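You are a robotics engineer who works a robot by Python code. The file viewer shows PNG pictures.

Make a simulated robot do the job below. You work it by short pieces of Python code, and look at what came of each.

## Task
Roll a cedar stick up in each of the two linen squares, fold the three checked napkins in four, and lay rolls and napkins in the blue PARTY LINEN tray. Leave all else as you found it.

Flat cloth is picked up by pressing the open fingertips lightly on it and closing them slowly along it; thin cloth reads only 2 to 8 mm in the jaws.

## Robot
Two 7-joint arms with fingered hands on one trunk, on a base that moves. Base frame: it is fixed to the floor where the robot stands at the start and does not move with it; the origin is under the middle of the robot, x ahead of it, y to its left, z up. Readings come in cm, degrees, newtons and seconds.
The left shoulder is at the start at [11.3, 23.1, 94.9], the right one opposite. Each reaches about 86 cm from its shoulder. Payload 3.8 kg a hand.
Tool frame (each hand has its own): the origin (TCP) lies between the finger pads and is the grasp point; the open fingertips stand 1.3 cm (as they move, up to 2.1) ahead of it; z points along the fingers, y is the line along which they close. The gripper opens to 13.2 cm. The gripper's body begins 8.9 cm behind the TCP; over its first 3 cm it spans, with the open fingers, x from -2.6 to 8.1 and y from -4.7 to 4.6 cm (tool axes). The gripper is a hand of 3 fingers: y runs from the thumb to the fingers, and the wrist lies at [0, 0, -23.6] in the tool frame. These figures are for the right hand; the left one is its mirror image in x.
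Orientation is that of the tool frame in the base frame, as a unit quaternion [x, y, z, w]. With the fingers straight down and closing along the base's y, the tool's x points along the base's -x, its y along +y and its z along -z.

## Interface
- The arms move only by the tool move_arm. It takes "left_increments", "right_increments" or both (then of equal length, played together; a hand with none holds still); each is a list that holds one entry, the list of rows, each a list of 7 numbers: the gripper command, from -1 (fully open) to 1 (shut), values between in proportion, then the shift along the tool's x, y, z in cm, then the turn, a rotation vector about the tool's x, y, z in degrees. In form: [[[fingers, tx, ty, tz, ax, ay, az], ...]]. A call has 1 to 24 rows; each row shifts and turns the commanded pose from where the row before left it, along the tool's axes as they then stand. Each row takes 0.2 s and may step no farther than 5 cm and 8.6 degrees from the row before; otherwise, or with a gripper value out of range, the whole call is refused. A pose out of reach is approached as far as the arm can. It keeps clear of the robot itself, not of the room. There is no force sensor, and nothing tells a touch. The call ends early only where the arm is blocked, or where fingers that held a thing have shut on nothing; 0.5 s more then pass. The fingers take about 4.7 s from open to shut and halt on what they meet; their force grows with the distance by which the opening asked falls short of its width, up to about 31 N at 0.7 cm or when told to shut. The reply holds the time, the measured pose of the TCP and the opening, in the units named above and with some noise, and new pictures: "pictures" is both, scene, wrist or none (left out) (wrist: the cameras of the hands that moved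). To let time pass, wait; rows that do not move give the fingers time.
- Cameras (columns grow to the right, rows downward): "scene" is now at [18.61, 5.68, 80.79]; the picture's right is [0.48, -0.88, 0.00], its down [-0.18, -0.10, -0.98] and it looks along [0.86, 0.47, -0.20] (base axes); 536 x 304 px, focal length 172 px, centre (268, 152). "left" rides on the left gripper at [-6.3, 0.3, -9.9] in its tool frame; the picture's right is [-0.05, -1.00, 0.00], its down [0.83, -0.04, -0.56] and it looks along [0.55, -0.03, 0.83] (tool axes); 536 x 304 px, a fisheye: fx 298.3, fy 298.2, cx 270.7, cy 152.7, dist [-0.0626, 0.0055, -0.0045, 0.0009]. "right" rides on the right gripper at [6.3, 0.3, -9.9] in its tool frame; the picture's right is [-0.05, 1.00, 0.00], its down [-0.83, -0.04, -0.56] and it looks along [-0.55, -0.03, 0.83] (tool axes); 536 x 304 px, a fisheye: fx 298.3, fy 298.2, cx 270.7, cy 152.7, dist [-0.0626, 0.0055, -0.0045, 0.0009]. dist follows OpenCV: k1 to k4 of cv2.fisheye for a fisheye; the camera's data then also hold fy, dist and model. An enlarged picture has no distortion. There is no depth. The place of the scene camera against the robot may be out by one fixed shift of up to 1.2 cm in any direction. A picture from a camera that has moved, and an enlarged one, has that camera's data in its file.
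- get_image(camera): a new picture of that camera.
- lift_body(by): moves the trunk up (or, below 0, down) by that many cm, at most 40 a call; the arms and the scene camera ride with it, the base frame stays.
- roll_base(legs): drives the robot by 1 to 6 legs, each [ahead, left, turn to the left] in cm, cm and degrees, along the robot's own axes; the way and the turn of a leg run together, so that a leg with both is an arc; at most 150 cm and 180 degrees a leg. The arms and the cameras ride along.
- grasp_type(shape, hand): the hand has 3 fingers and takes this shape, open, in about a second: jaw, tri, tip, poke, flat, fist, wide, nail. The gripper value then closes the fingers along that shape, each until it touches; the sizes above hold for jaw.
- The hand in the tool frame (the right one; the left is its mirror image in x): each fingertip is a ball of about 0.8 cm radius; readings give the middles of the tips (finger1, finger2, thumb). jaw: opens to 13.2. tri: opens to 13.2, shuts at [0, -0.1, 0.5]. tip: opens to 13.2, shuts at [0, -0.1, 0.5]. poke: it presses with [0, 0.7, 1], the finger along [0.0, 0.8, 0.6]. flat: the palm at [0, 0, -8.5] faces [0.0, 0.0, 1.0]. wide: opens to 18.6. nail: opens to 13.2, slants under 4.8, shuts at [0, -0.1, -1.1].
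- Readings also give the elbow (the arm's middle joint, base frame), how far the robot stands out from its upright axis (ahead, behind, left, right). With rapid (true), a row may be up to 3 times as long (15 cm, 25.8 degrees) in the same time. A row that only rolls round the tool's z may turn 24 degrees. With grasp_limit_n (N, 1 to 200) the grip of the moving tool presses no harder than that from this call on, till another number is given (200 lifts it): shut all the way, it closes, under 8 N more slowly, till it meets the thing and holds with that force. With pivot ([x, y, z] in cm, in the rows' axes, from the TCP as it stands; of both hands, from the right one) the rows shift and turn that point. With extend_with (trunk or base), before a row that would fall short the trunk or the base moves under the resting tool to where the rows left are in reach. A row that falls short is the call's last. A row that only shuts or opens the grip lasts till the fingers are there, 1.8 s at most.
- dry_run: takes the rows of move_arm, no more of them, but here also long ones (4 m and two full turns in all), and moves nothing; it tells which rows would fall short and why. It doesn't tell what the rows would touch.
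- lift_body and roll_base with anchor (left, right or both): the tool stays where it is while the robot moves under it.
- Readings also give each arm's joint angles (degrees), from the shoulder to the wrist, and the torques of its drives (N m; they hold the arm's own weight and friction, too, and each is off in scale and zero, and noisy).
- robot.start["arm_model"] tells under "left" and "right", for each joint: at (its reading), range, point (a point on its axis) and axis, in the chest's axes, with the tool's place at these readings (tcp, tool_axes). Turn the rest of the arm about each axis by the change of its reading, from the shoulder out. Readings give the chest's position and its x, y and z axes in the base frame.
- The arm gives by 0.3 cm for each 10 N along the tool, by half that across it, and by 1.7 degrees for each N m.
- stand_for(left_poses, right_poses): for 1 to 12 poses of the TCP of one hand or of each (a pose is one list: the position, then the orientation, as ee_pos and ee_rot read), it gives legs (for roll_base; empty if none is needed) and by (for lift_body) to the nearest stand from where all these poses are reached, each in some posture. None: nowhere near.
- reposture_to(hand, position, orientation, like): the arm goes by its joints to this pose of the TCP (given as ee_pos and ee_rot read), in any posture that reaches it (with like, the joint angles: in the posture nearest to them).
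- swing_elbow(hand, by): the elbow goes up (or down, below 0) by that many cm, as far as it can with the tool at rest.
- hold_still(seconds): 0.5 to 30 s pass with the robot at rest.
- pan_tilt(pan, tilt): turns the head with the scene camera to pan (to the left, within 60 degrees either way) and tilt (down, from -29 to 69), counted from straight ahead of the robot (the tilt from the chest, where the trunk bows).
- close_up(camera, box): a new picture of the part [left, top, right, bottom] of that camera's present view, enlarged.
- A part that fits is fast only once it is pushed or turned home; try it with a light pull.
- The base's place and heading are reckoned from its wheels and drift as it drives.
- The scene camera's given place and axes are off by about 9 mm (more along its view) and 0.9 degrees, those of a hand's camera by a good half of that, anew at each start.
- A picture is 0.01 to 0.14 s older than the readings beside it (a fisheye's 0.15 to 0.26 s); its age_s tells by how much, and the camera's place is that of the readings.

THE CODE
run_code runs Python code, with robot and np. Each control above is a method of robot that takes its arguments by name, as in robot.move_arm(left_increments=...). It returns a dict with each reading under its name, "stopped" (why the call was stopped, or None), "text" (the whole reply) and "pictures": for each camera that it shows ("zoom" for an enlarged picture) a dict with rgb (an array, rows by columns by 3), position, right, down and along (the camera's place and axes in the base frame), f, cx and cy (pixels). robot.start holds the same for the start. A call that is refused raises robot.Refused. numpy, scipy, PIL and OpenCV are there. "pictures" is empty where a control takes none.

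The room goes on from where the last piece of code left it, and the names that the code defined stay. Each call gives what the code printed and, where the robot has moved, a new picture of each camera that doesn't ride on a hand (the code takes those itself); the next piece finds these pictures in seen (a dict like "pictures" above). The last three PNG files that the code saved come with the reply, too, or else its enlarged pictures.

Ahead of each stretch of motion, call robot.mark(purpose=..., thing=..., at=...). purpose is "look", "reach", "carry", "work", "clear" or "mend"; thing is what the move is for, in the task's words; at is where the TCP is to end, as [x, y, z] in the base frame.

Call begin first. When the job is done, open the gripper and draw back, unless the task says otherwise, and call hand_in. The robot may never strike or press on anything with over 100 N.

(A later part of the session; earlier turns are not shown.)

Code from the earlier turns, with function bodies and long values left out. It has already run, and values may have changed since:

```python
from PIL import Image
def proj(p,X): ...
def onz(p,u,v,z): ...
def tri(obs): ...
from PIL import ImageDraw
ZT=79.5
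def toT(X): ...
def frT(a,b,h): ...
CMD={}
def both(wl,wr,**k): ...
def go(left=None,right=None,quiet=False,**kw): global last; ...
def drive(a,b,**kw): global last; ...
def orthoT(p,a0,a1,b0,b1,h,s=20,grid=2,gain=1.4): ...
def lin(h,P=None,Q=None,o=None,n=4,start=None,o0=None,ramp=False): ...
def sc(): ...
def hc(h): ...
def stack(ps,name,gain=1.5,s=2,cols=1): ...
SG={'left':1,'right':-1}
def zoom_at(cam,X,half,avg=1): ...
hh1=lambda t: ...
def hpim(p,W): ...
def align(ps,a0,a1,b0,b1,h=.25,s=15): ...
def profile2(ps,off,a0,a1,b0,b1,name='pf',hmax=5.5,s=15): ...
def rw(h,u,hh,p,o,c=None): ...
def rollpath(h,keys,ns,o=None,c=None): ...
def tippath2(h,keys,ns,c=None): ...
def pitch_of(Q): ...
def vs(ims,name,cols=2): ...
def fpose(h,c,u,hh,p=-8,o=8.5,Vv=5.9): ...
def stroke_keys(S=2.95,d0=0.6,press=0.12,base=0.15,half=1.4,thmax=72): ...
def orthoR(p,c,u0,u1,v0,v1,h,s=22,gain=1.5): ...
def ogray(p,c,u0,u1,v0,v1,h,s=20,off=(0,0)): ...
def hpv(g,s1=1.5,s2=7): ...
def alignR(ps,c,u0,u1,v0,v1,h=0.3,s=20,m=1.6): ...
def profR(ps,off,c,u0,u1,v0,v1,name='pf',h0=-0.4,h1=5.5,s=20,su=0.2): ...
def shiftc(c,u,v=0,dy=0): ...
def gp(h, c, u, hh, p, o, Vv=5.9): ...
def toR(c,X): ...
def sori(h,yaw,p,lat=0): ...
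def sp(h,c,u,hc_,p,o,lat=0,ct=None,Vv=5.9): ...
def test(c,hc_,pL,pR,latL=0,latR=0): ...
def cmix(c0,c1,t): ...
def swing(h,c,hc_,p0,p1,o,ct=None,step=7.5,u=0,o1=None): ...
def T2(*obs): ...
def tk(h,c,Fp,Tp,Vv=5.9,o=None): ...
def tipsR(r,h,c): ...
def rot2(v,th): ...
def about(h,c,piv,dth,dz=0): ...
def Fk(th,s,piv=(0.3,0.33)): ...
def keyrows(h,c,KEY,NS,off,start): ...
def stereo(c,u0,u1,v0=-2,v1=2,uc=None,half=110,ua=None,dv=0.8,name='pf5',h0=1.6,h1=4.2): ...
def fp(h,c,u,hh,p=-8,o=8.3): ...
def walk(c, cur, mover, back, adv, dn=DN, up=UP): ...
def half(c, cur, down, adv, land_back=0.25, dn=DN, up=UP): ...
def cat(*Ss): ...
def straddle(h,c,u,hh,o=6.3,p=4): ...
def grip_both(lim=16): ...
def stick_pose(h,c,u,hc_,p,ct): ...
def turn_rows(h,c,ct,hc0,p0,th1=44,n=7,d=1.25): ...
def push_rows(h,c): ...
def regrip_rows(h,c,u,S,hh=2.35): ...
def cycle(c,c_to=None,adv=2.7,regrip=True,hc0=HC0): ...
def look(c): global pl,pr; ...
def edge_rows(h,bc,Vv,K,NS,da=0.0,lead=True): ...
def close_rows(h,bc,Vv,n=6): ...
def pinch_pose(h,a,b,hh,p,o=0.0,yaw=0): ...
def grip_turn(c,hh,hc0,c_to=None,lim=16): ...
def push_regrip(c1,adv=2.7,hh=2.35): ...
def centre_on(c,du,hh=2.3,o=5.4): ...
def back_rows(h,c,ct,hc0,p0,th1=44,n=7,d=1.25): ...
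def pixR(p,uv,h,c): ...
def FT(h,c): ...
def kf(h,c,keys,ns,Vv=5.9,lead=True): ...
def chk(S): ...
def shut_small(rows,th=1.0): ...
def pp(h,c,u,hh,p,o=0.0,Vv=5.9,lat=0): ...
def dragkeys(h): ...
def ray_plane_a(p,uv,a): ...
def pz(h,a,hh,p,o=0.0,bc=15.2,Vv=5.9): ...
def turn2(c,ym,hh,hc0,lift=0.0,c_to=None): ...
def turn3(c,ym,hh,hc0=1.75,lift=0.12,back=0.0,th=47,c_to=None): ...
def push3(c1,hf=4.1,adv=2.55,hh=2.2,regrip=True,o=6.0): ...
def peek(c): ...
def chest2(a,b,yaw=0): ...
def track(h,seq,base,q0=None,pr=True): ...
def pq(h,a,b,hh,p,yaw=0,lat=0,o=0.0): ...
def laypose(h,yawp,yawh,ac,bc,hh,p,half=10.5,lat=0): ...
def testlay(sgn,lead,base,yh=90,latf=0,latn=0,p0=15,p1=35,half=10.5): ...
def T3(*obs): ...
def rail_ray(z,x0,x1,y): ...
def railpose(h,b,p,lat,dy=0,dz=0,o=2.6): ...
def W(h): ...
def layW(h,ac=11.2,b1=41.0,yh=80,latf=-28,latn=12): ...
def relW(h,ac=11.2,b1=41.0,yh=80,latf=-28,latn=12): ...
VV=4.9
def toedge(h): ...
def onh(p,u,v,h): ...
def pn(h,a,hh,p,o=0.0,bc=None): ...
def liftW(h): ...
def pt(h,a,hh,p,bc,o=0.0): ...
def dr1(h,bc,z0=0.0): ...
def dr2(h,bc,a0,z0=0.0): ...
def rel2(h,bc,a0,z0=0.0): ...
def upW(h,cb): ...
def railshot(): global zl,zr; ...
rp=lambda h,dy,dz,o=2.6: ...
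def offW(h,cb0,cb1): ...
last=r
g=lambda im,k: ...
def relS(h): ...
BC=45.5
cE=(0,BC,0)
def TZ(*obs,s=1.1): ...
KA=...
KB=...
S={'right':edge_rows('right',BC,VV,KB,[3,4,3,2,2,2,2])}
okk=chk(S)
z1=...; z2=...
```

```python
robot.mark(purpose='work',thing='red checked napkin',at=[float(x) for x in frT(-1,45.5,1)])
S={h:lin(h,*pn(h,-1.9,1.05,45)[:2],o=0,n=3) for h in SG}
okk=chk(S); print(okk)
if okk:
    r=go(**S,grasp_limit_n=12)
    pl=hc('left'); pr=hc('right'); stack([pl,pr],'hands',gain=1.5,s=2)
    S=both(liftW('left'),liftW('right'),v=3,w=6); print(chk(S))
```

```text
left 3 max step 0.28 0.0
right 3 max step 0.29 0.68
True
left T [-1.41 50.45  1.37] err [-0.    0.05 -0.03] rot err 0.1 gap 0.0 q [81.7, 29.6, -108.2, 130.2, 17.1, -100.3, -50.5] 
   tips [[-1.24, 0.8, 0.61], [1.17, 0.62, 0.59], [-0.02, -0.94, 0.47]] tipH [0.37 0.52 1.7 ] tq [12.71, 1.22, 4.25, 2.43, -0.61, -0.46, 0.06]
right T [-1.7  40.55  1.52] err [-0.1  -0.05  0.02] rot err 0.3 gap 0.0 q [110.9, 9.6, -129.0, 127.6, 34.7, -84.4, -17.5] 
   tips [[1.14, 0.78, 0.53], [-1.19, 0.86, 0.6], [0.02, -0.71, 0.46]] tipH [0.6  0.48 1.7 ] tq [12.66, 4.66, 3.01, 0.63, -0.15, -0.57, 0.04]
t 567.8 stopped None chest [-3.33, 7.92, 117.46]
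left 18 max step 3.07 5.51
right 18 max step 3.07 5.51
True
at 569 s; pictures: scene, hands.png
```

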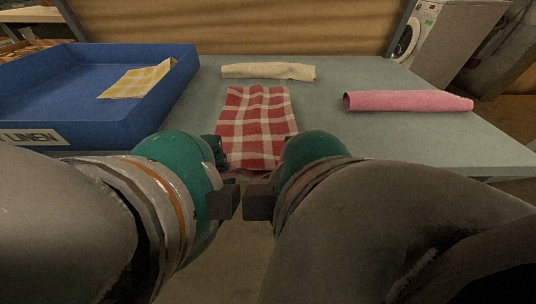

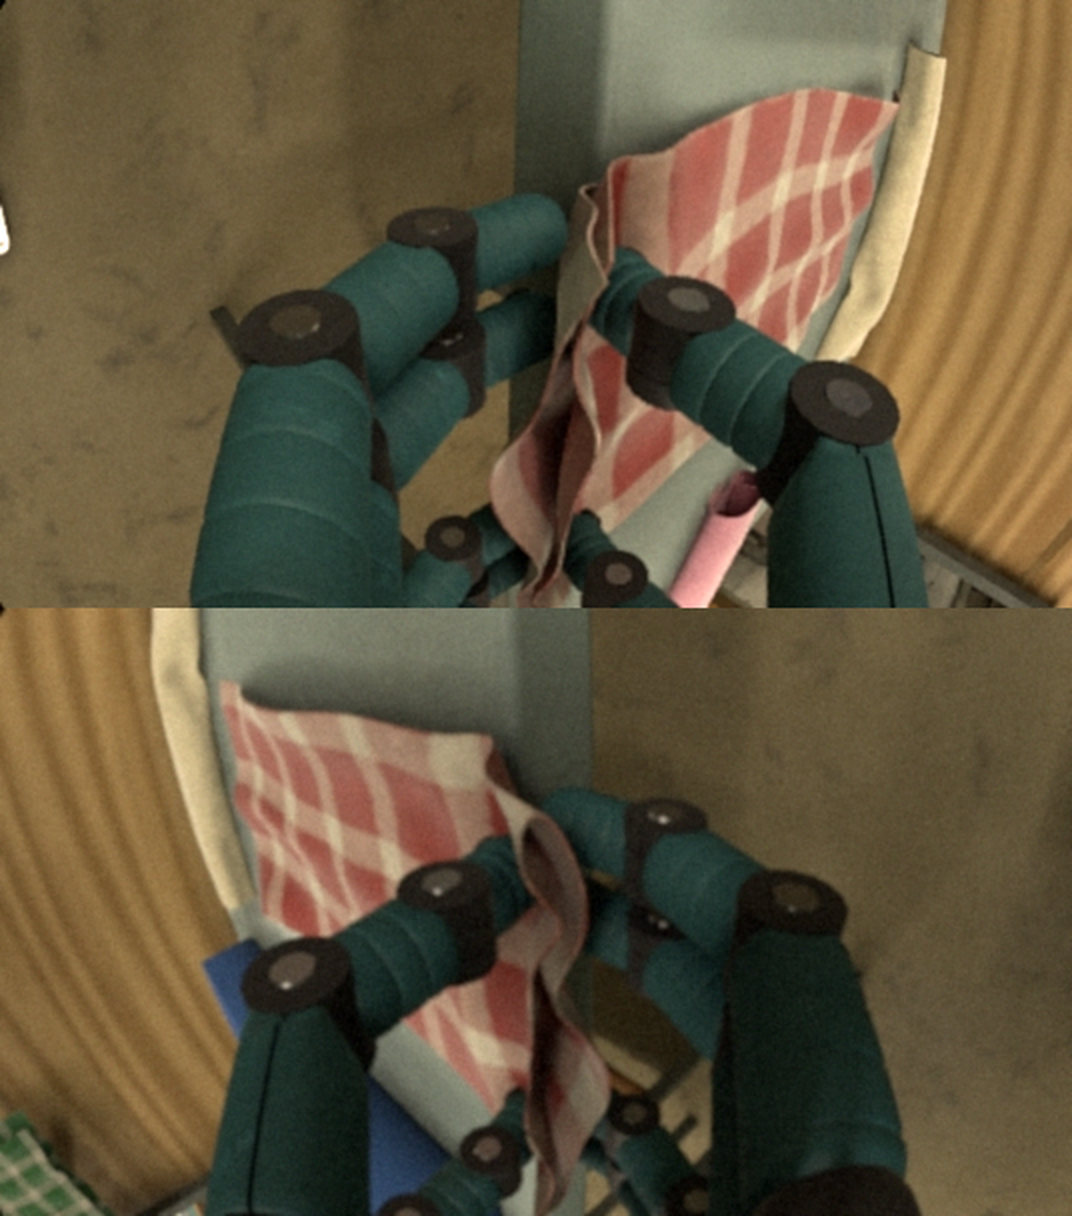

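```python
robot.mark(purpose='carry',thing='red checked napkin',at=[float(x) for x in frT(23,89.7,3)])
r=go(**S)
ps=sc(); stack([ps],'s',gain=1.3,s=2.2)
pl=hc('left'); pr=hc('right'); stack([pl,pr],'hands',gain=1.5,s=1.6)
```

```text
left T [14.67 50.44 36.42] err [-0.    0.04 -0.05] rot err 0.4 gap 0.0 q [118.7, 48.0, -74.6, 90.3, 95.4, -91.3, -111.1] 
   tips [[-1.13, 0.71, 0.73], [1.21, 0.49, 0.69], [0.03, -0.87, 0.61]] tipH [35.49 35.61 36.14] tq [16.43, 3.47, 5.89, -0.68, -0.44, -0.16, 0.14]
right T [14.49 40.62 36.55] err [ 0.02  0.02 -0.02] rot err 0.3 gap 0.0 q [143.5, 44.1, -111.2, 88.8, 118.7, -68.1, -117.3] 
   tips [[1.21, 0.68, 0.68], [-1.21, 0.6, 0.7], [-0.02, -0.53, 0.62]] tipH [35.68 35.68 36.15] tq [13.5, 3.86, 4.08, -4.97, -0.31, 0.09, 0.1]
t 572.8 stopped None chest [-3.29, 7.95, 117.38]
at 573 s; pictures: scene, s.png, hands.png
```

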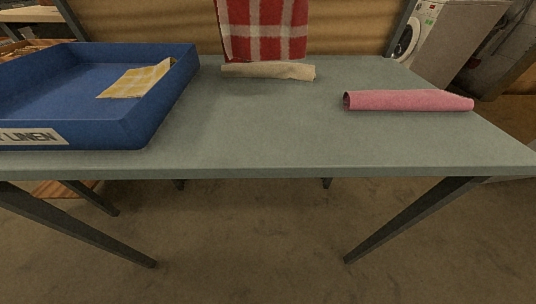

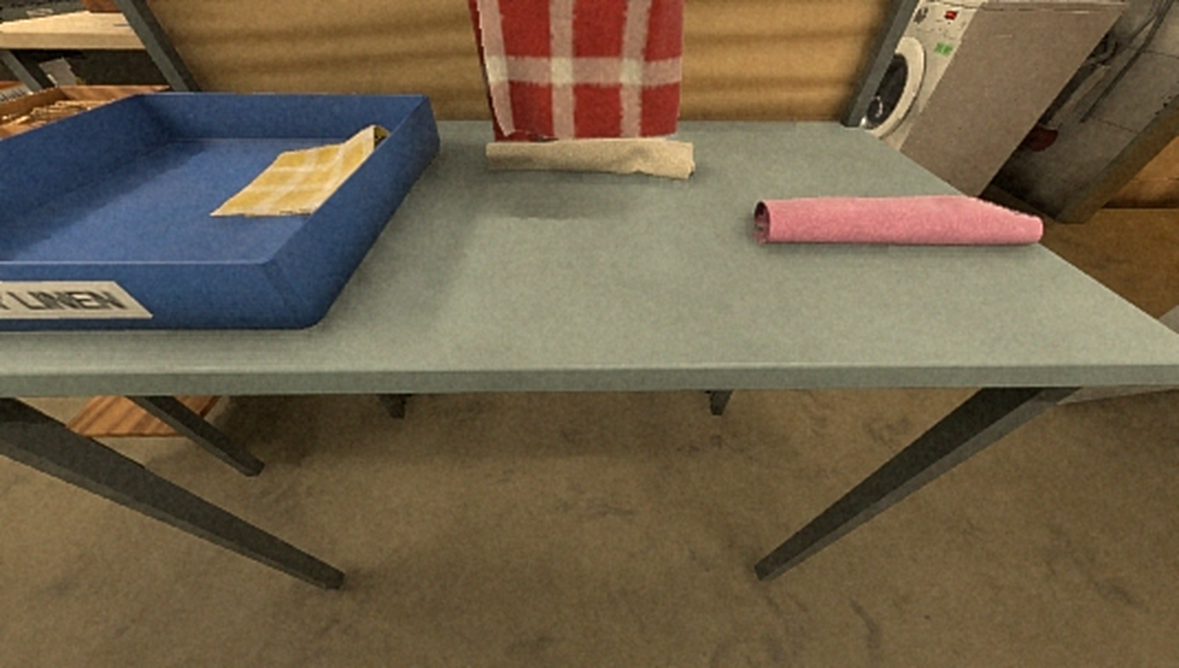

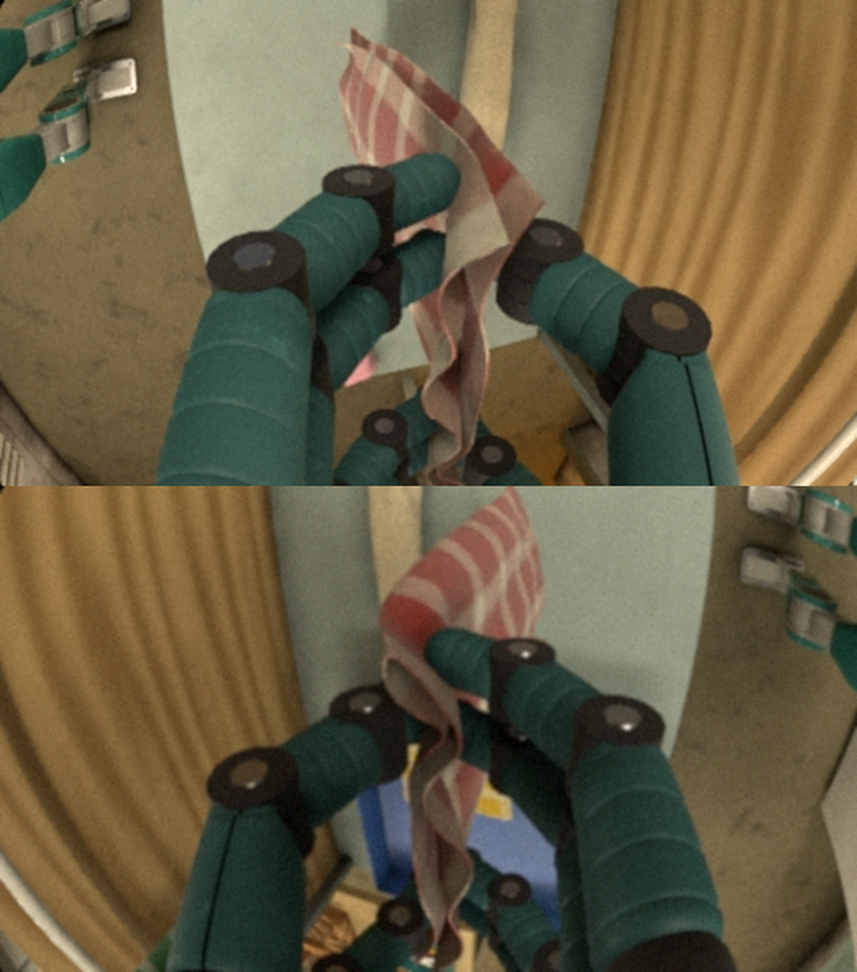

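```python
r=robot.pan_tilt(pan=58,tilt=42); last=r
ps=sc()
im=Image.fromarray(np.clip(ps['rgb']*1.4,0,255).astype(np.uint8)).resize((1340,760),Image.LANCZOS); d=ImageDraw.Draw(im)
for hh,col in ((-ZT,'red'),(0,'cyan')):
    pts=[frT(-29+30*np.cos(t),89+34*np.sin(t),hh) for t in np.linspace(0,2*np.pi,40)]
    uv=[tuple(proj(ps,X)*2.5) for X in pts]
    d.line(uv,fill=col,width=2)
im.save('s.png')
```

```text
at 575 s; pictures: scene, s.png
```

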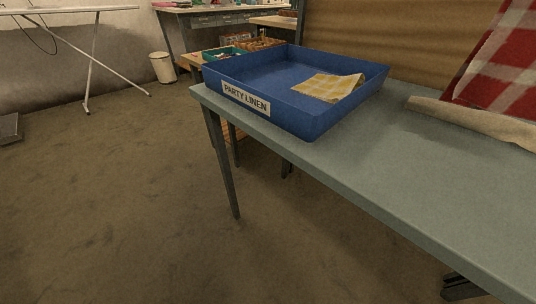

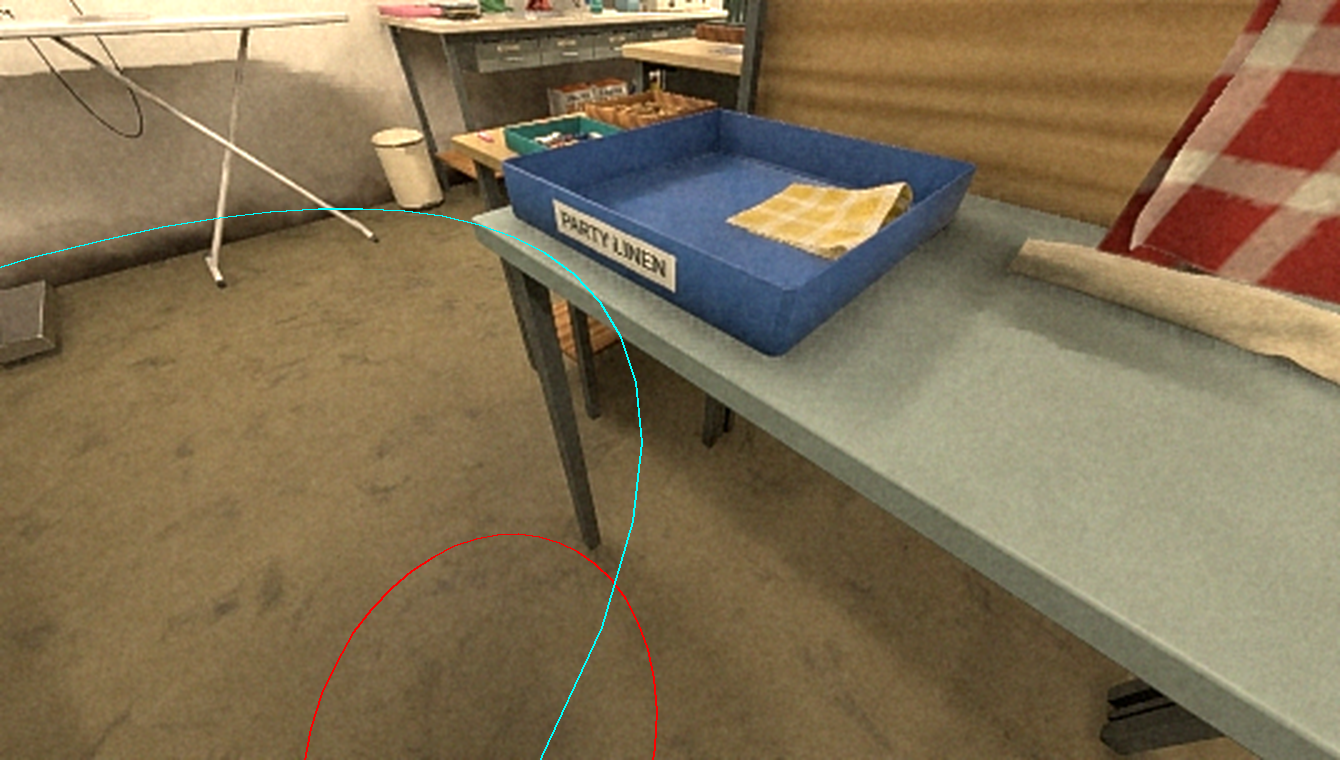

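```python
print('leg',toT(onz(ps,592/2.5,547/2.5,0)))
r=robot.pan_tilt(pan=0,tilt=30); last=r
r=drive(-29.5,88.6)
ps=sc(); stack([ps],'s',gain=1.3,s=2.2)
Image.fromarray(orthoT(ps,0,44,60,104,0.4,s=18)).save('o.png')
print([np.round(toT(CMD[h][0]),1) for h in SG])
```

```text
leg [  2.61  98.51 -79.64]
base [-28.98  88.01] 4.9 None [56.0, 28.0, 38.0, 35.0]
[array([22.9, 93. , 36.4]), array([22.5, 83.2, 36.6])]
at 581 s; pictures: scene, s.png, o.png
```

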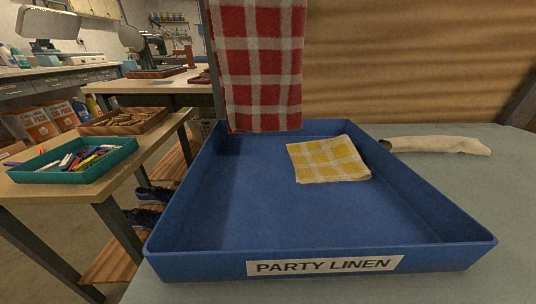

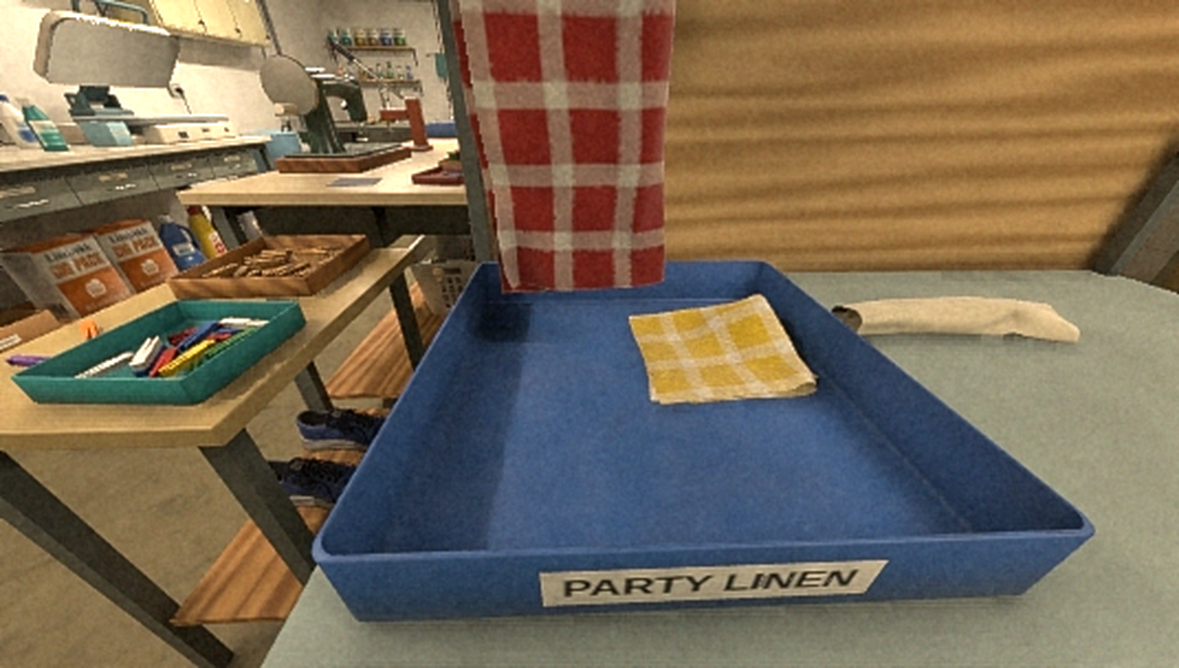

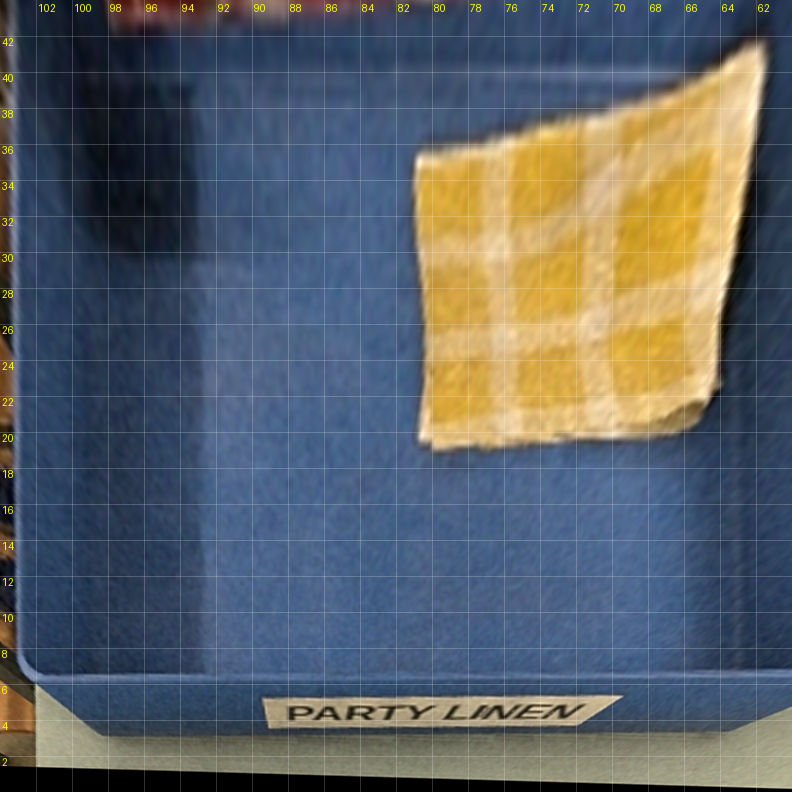

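```python
pl=hc('left'); pr=hc('right')
z=zoom_at('scene',frT(22,88,14),50,4); z1=zoom_at('left',frT(22,95,12),50,4); z2=zoom_at('right',frT(22,82,12),50,4)
stack([z,z1,z2['rgb']*1.3],'z',gain=1.6,s=1.1,cols=2)
```

```text
at 582 s; pictures: z.png
```

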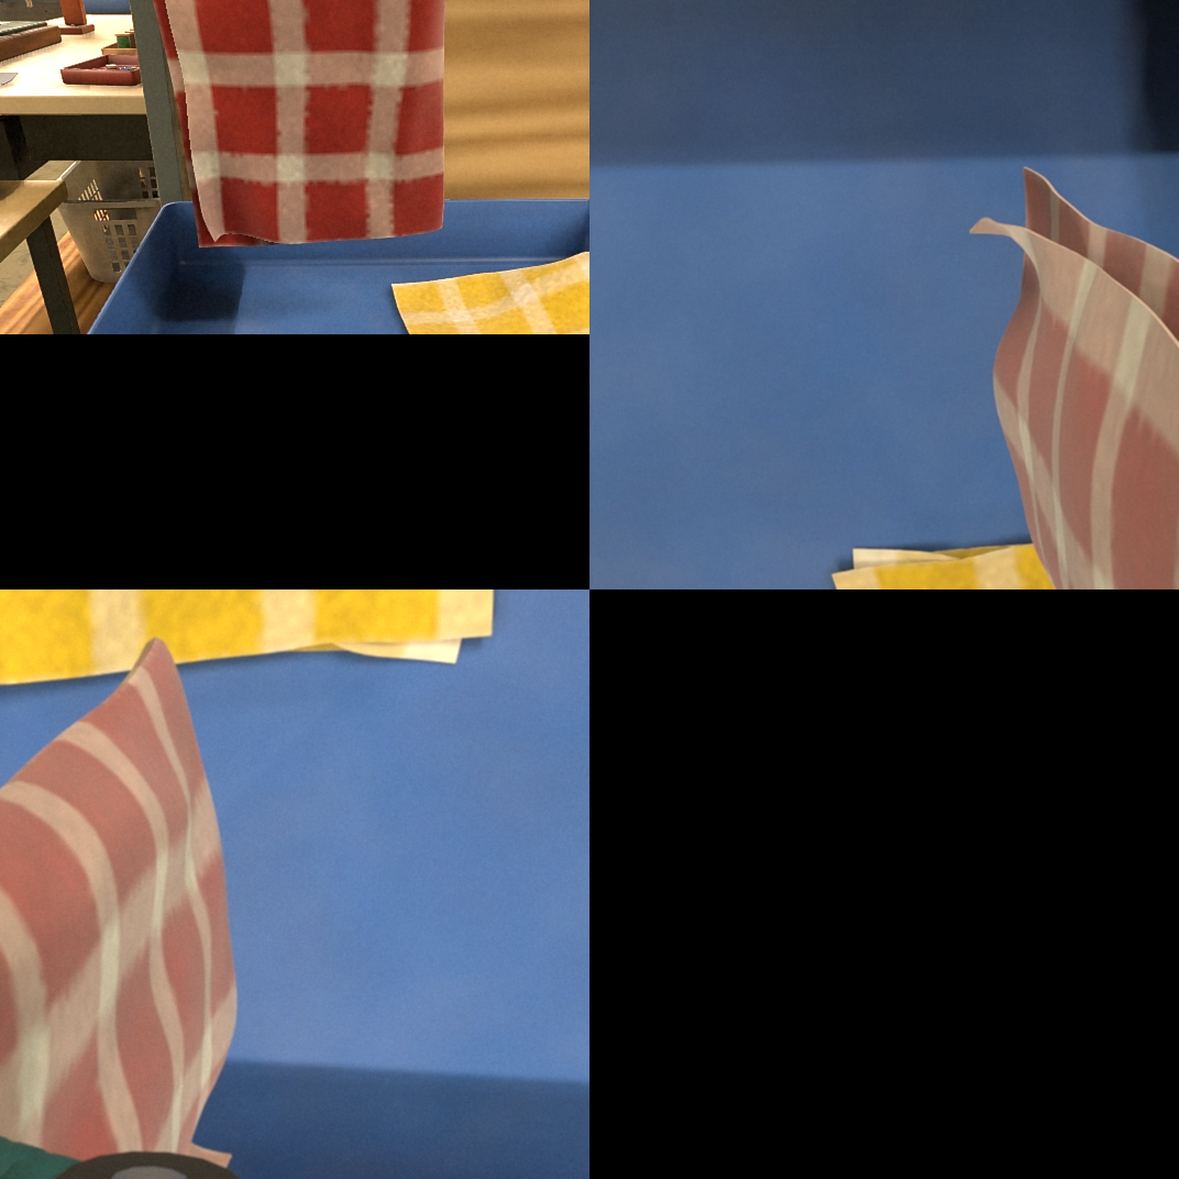

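```python
W_=589.6
print('outer L',TZ((z,199,246),(z1,1025-W_,167)))
print('inner L',TZ((z,217,241),(z1,970-W_,233),(z2,232,1154-W_)))
print('R',TZ((z,443,228),(z2,158,638-W_)))
print('yellow near-left',[np.round(toT(onz(z1,u/1.1,v/1.1,ZT+hh)),2) for u,v,hh in ((853-W_,549,0.6),(832-W_,573,1.0))])
```

```text
outer L (array([25.16, 93.94,  8.44]), [0.06, 0.06])
inner L (array([22.89, 92.53,  9.71]), [0.16, 0.58, 0.6])
R (array([25.26, 79.42,  9.44]), [0.06, 0.06])
yellow near-left [array([19.69, 81.11,  0.6 ]), array([18.88, 80.49,  1.  ])]
at 582 s; pictures: none, as the robot has not moved
```

```python
vs([orthoT(pl,10,42,88,104,6.3,s=20,gain=1.8),orthoT(pl,10,42,88,104,0.4,s=20,gain=1.8),orthoT(pr,10,42,88,104,6.3,s=20,gain=2.2),orthoT(ps,10,42,88,104,6.3,s=20,gain=1.8)],'o',cols=4)
stack([pl,pr],'hands',gain=1.5,s=1.6)
```

```text
at 582 s; pictures: o.png, hands.png
```

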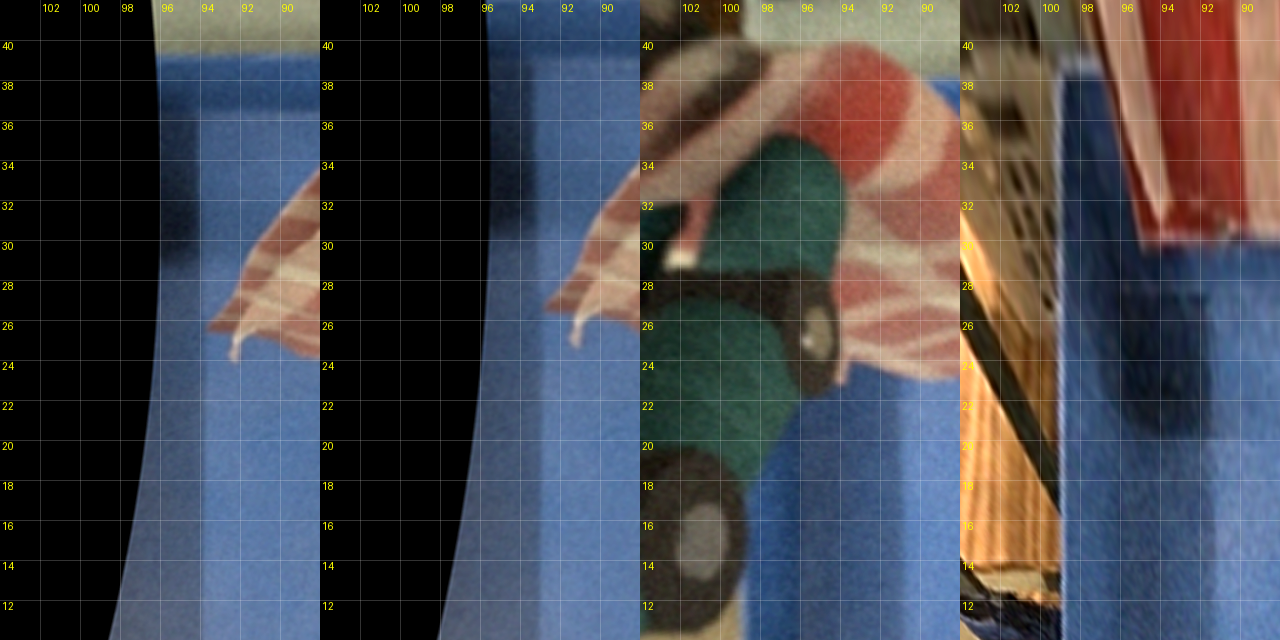

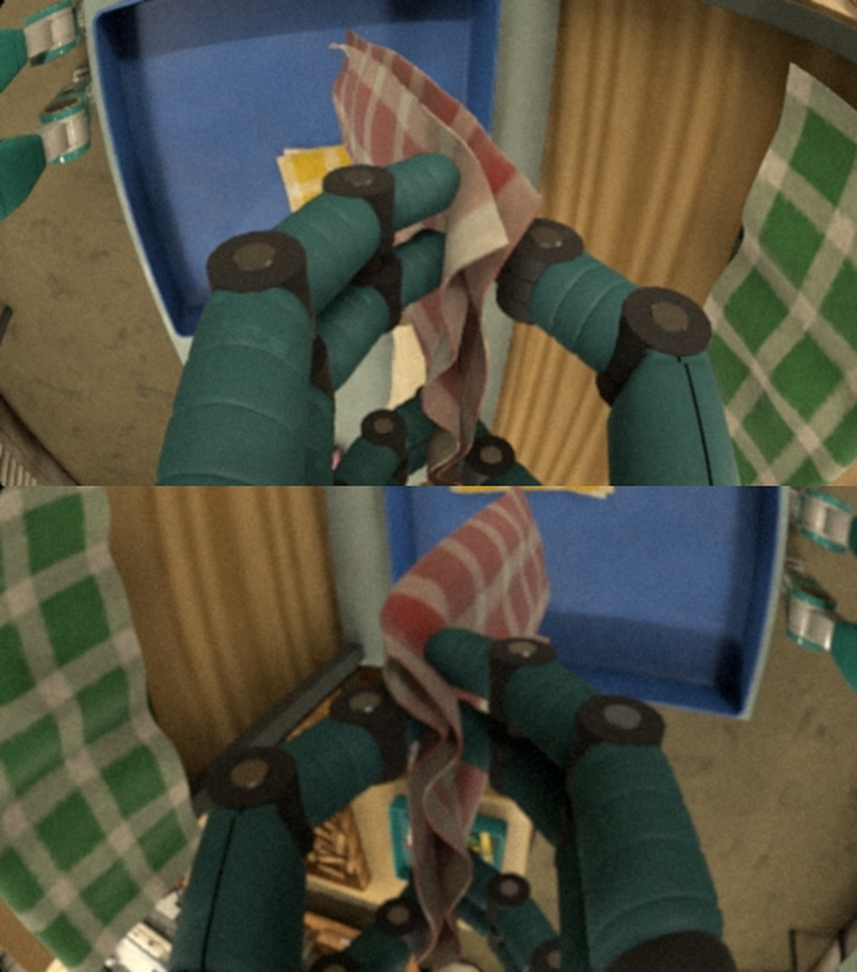

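```python
robot.mark(purpose='work',thing='red checked napkin',at=[float(x) for x in frT(23,90,3)])
bc=90.0
def dr1b(h,bc,z0,e):
    e=e*SG[h]
    return [pt(h,18.5,30.3+z0+e,18,bc),pt(h,20.0,26.6+z0+e,18,bc),pt(h,27.5+e*.5,20.5+z0+e*.9,22,bc),pt(h,34.3+e*.4,14.6+z0+e*.9,26,bc)]
S=both(dr1b('left',bc,0,0.27),dr1b('right',bc,0,0.27),v=2)
okk=chk(S); print(okk)
if okk:
    r=go(**S)
    ps=sc(); z=zoom_at('scene',frT(26,88,4),75,4); stack([z],'z',gain=1.5,s=2)
    pl=hc('left'); pr=hc('right'); stack([pl,pr],'hands',gain=1.5,s=1.6)
    Image.fromarray(orthoT(ps,12,44,72,104,0.7,s=20)).save('o.png')
```

```text
left 18 max step 1.92 0.82
right 18 max step 1.93 0.82
True
left T [34.43 94.96 15.38] err [0.04 0.06 0.09] rot err 0.2 gap 0.0 q [98.5, 39.1, -84.4, 77.6, 72.8, -68.1, -114.6] 
   tips [[-1.13, 0.71, 0.73], [1.21, 0.49, 0.69], [0.03, -0.87, 0.61]] tipH [14.41 14.54 15.22] tq [19.13, 3.37, 6.12, -0.18, -0.48, -0.09, 0.09]
right T [33.77 85.13 14.94] err [-0.01  0.03  0.03] rot err 0.2 gap 0.0 q [119.9, 26.5, -119.6, 71.9, 101.1, -46.0, -112.0] 
   tips [[1.21, 0.68, 0.68], [-1.21, 0.6, 0.7], [-0.02, -0.53, 0.62]] tipH [14.03 14.05 14.61] tq [18.04, 6.37, 4.14, -4.36, -0.23, 0.07, 0.02]
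t 586.5 stopped None chest [0.41, 51.92, 117.45]
at 587 s; pictures: scene, z.png, hands.png, o.png
```

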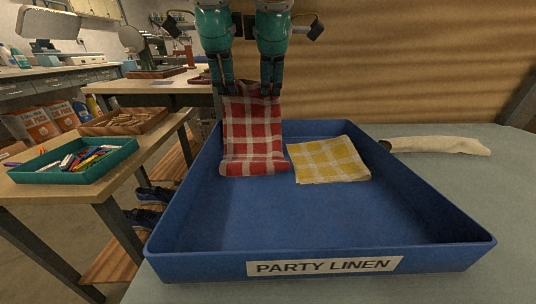

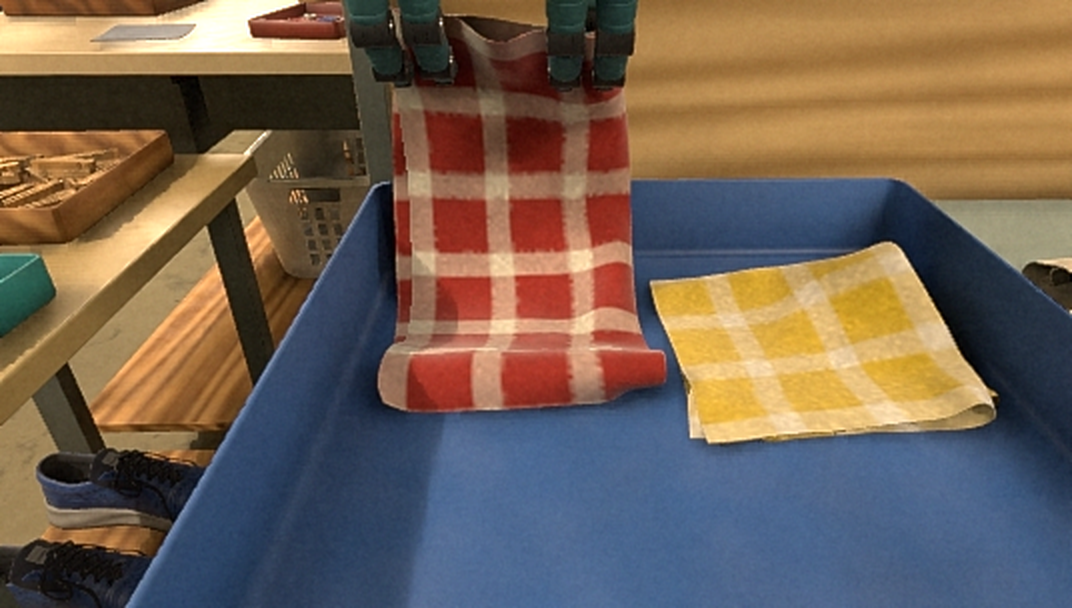

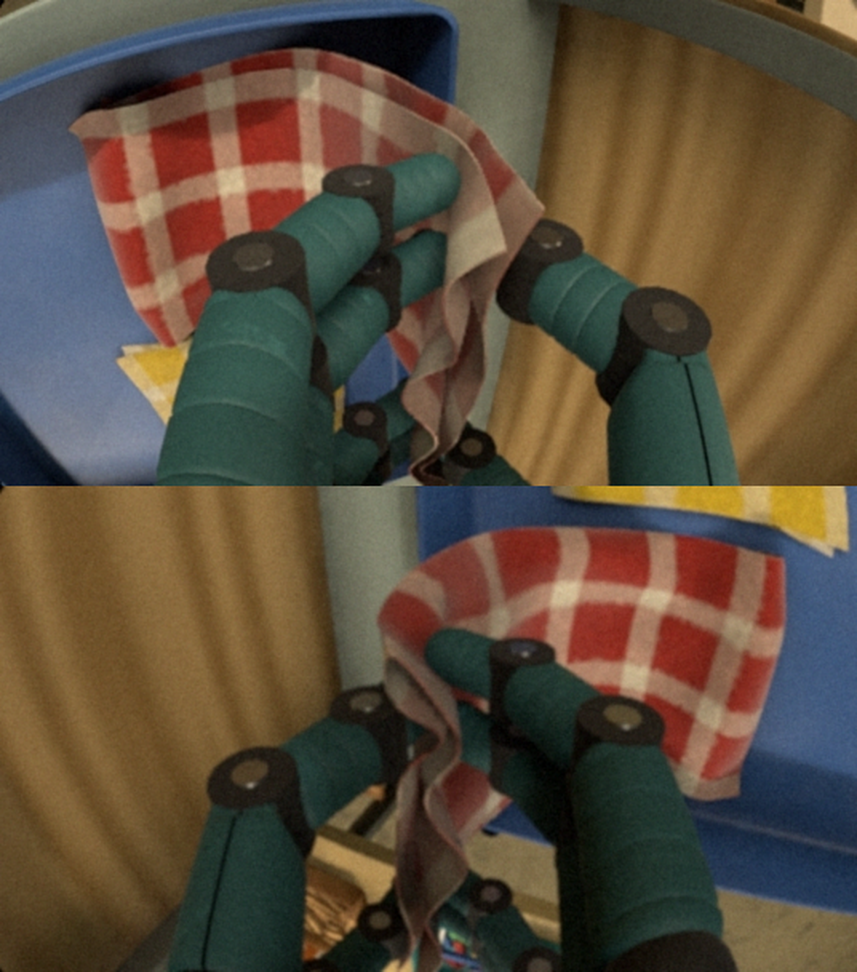

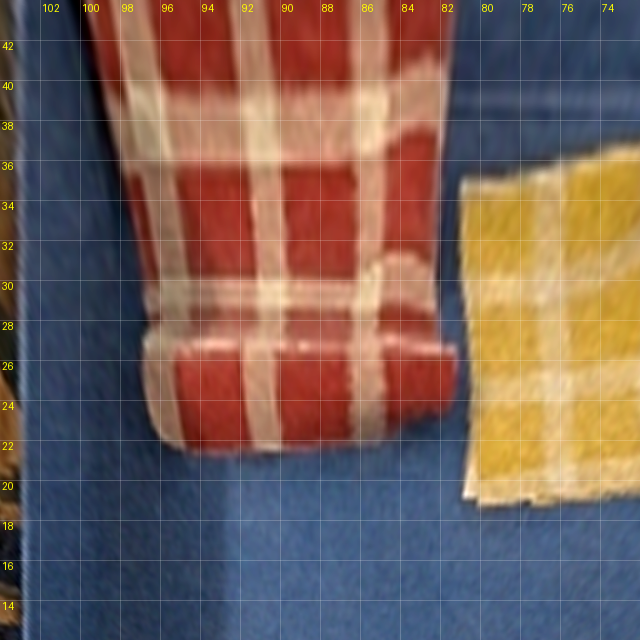

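```python
robot.mark(purpose='mend',thing='red checked napkin',at=[float(x) for x in frT(37.5,90,19)])
def pe(h,a,hh,p,e=0.27,d=(0.6,0.8),o=0.0): return pt(h,a+e*SG[h]*d[0],hh+e*SG[h]*d[1],p,bc,o)
S=both([pe('left',37.8,18.3,32)],[pe('right',37.8,18.3,32)],v=1.4)
okk=chk(S); print(okk)
def trayshot():
    global ps,pl,pr
    ps=sc(); z=zoom_at('scene',frT(26,88,4),75,4); stack([z],'z',gain=1.5,s=2)
    pl=hc('left'); pr=hc('right'); stack([pl,pr],'hands',gain=1.5,s=1.6)
    vs([orthoT(p,12,44,76,102,0.8,s=16,gain=gn) for p,gn in ((ps,1.4),(pl,1.6),(pr,1.9))],'o',cols=3)
if okk:
    r=go(**S); trayshot()
```

```text
left 6 max step 1.16 1.38
right 6 max step 1.16 1.38
True
left T [37.96 94.94 19.01] err [0.06 0.04 0.07] rot err 0.2 gap 0.0 q [101.9, 38.7, -85.0, 73.8, 70.8, -65.7, -115.8] 
   tips [[-1.13, 0.71, 0.73], [1.21, 0.49, 0.69], [0.03, -0.87, 0.61]] tipH [18.02 18.16 18.95] tq [19.7, 3.33, 6.2, -0.36, -0.49, 0.02, 0.03]
right T [37.24 85.12 18.65] err [0.07 0.02 0.04] rot err 0.1 gap 0.0 q [122.5, 26.1, -120.8, 68.4, 99.6, -44.5, -112.3] 
   tips [[1.21, 0.68, 0.68], [-1.21, 0.53, 0.72], [-0.02, -0.53, 0.62]] tipH [17.71 17.76 18.4 ] tq [18.59, 5.9, 3.48, -4.48, -0.39, 0.26, 0.1]
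t 588.2 stopped None chest [0.52, 51.93, 117.36]
at 588 s; pictures: scene, z.png, hands.png, o.png
```

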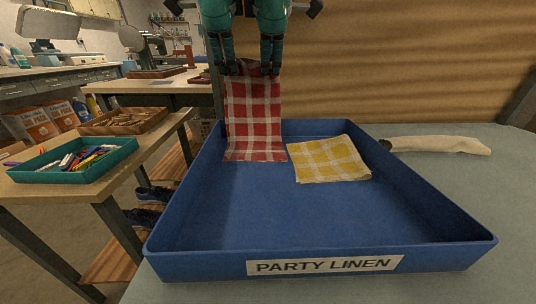

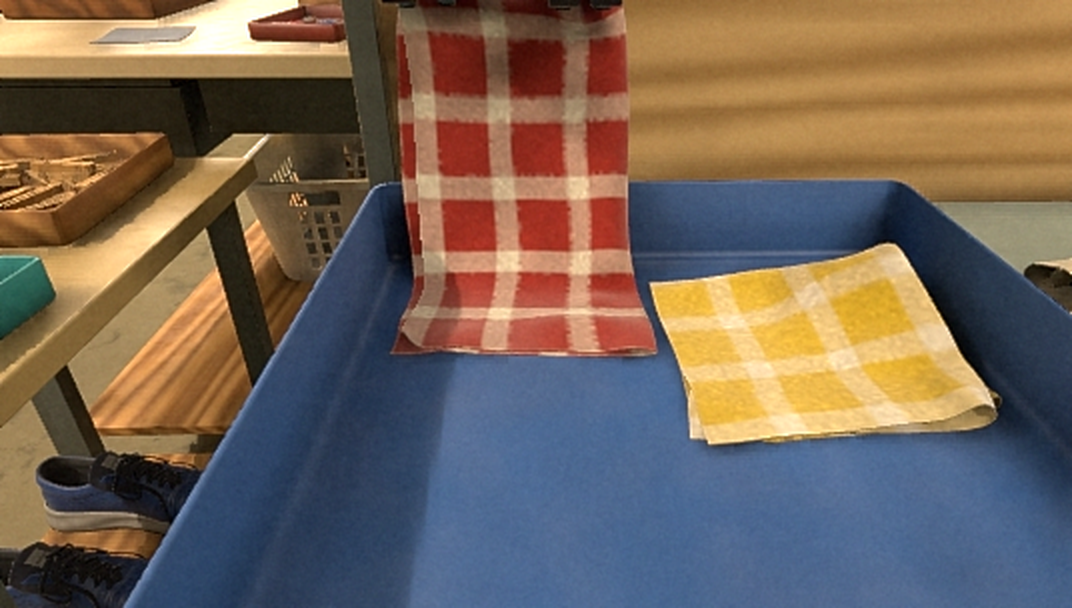

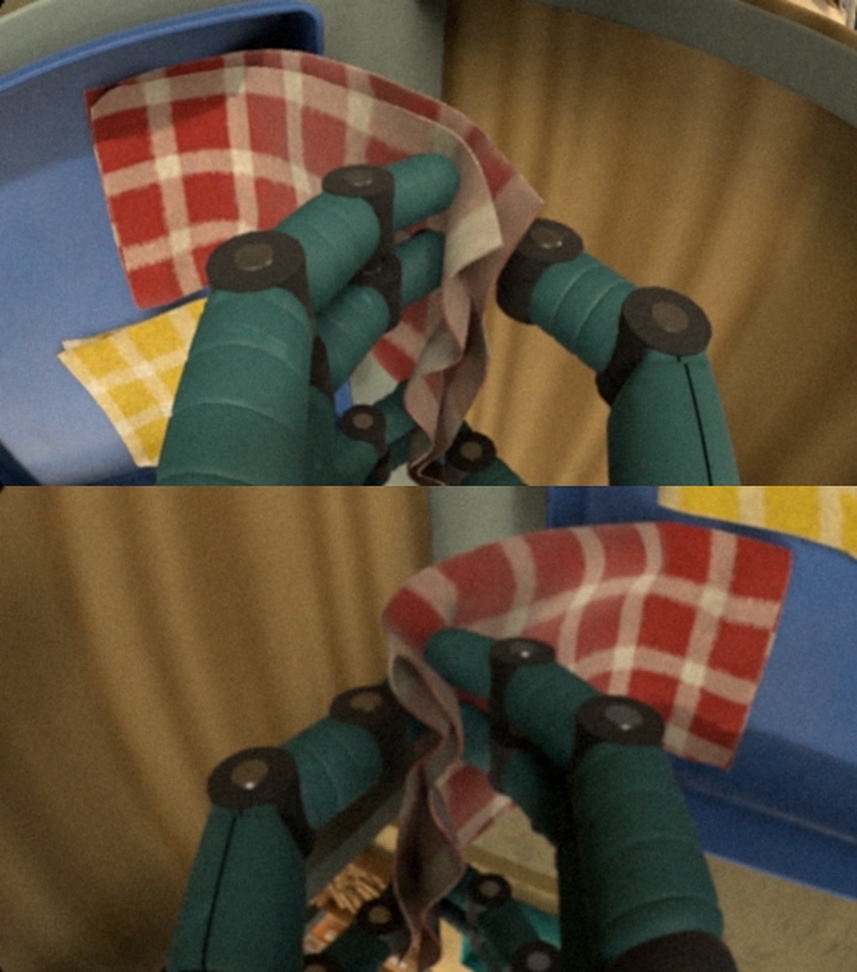

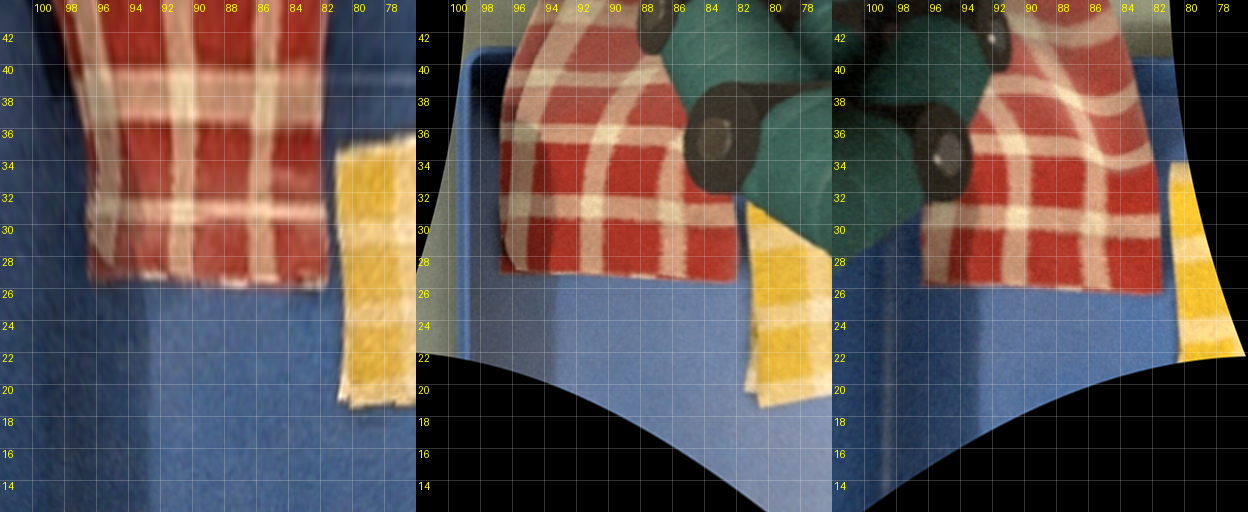

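```python
def up2(h): return [pe(h,33.5,26.5,24,d=(0.2,1)),pe(h,25,31.5,17,d=(0,1)),pe(h,14.8,31.0,12,d=(0,1))]
S=both(up2('left'),up2('right'),v=2.4)
okk=chk(S); print(okk)
if okk:
    r=go(**S)
    ps=sc(); z=zoom_at('scene',frT(17,89,9),60,2); z1=zoom_at('left',frT(17,95,5),50,2); z2=zoom_at('right',frT(17,83,5),50,2)
    stack([z,z1,z2['rgb']*1.3],'z',gain=1.6,s=1.1,cols=2)
```

```text
left 15 max step 2.37 1.88
right 15 max step 2.36 1.9
True
left T [14.93 94.93 31.74] err [ 0.03  0.03 -0.02] rot err 0.2 gap 0.0 q [114.5, 54.0, -73.2, 107.1, 101.1, -91.4, -100.3] 
   tips [[-1.13, 0.71, 0.73], [1.21, 0.49, 0.69], [0.03, -0.87, 0.61]] tipH [30.87 30.96 31.33] tq [14.75, 2.22, 5.77, -1.01, -0.22, -0.25, 0.03]
right T [14.55 85.1  31.34] err [ 0.05 -0.    0.02] rot err 0.2 gap 0.0 q [143.1, 44.7, -109.5, 102.3, 121.2, -65.5, -107.6] 
   tips [[1.21, 0.68, 0.68], [-1.17, 0.52, 0.57], [-0.02, -0.53, 0.62]] tipH [30.53 30.67 30.85] tq [12.61, 3.56, 4.5, -4.72, -0.1, -0.15, 0.0]
t 591.8 stopped None chest [0.47, 51.92, 117.41]
at 593 s; pictures: scene, z.png
```

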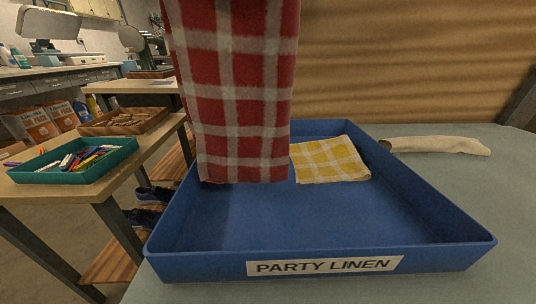

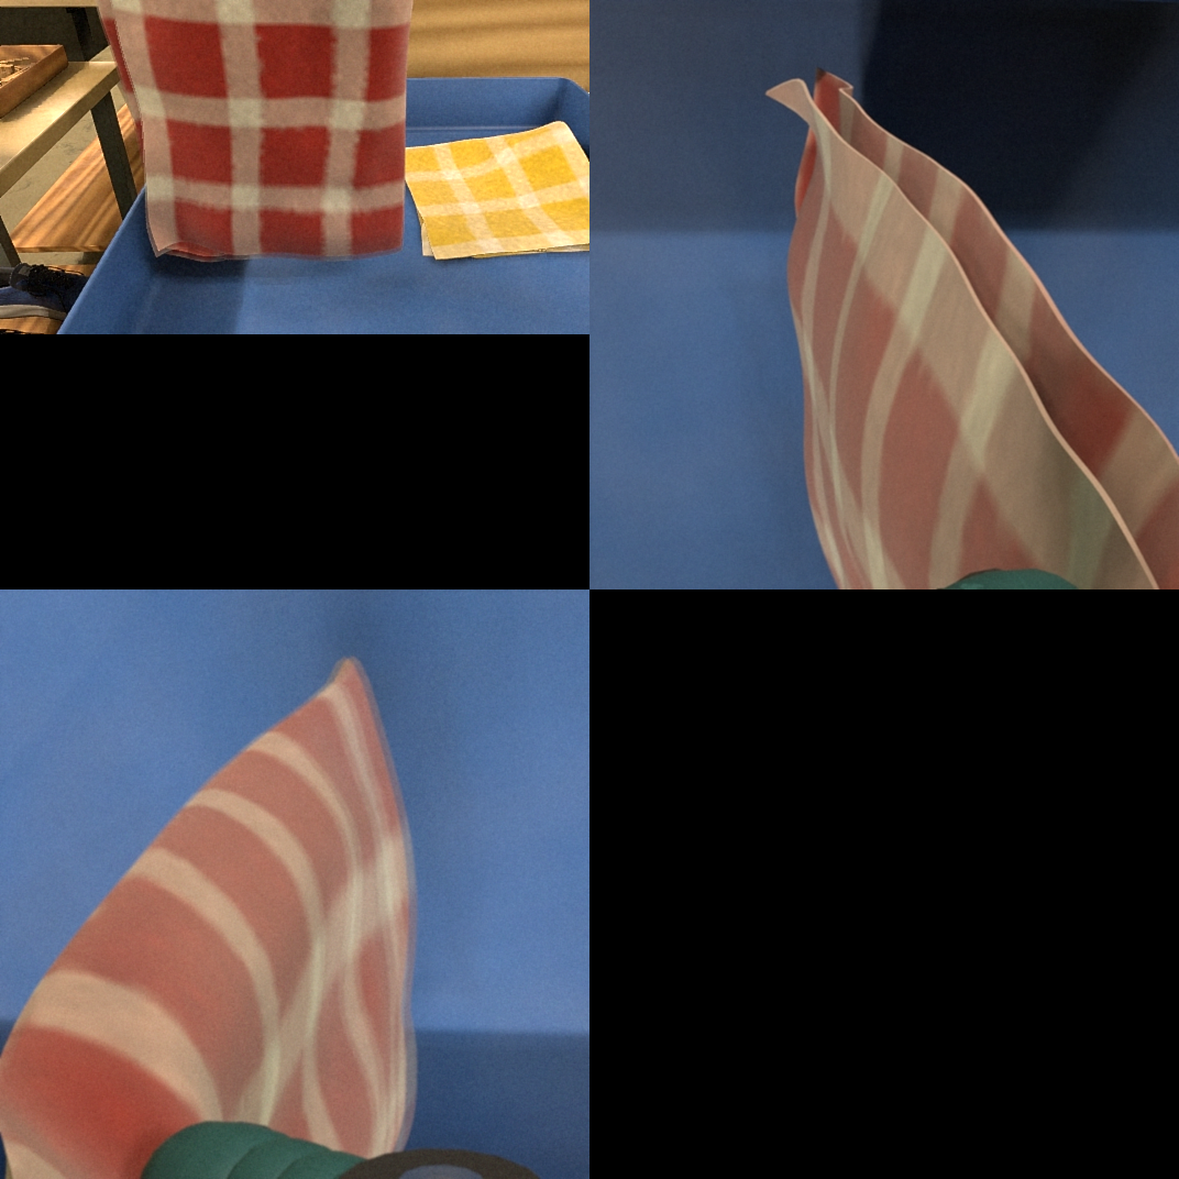

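```python
print('outer L',TZ((z,157,257),(z1,820-W_,68)))
print('inner L',TZ((z,157,252),(z1,766-W_,93)))
print('R',TZ((z,402,250),(z2,350,657-W_)))
print(toT(z['position']))
```

```text
outer L (array([15.42, 97.22,  4.07]), [0.02, 0.02])
inner L (array([14.17, 96.72,  5.43]), [0.13, 0.13])
R (array([15.84, 82.81,  3.9 ]), [0.11, 0.11])
[-6.07 87.1  22.76]
at 593 s; pictures: none, as the robot has not moved
```

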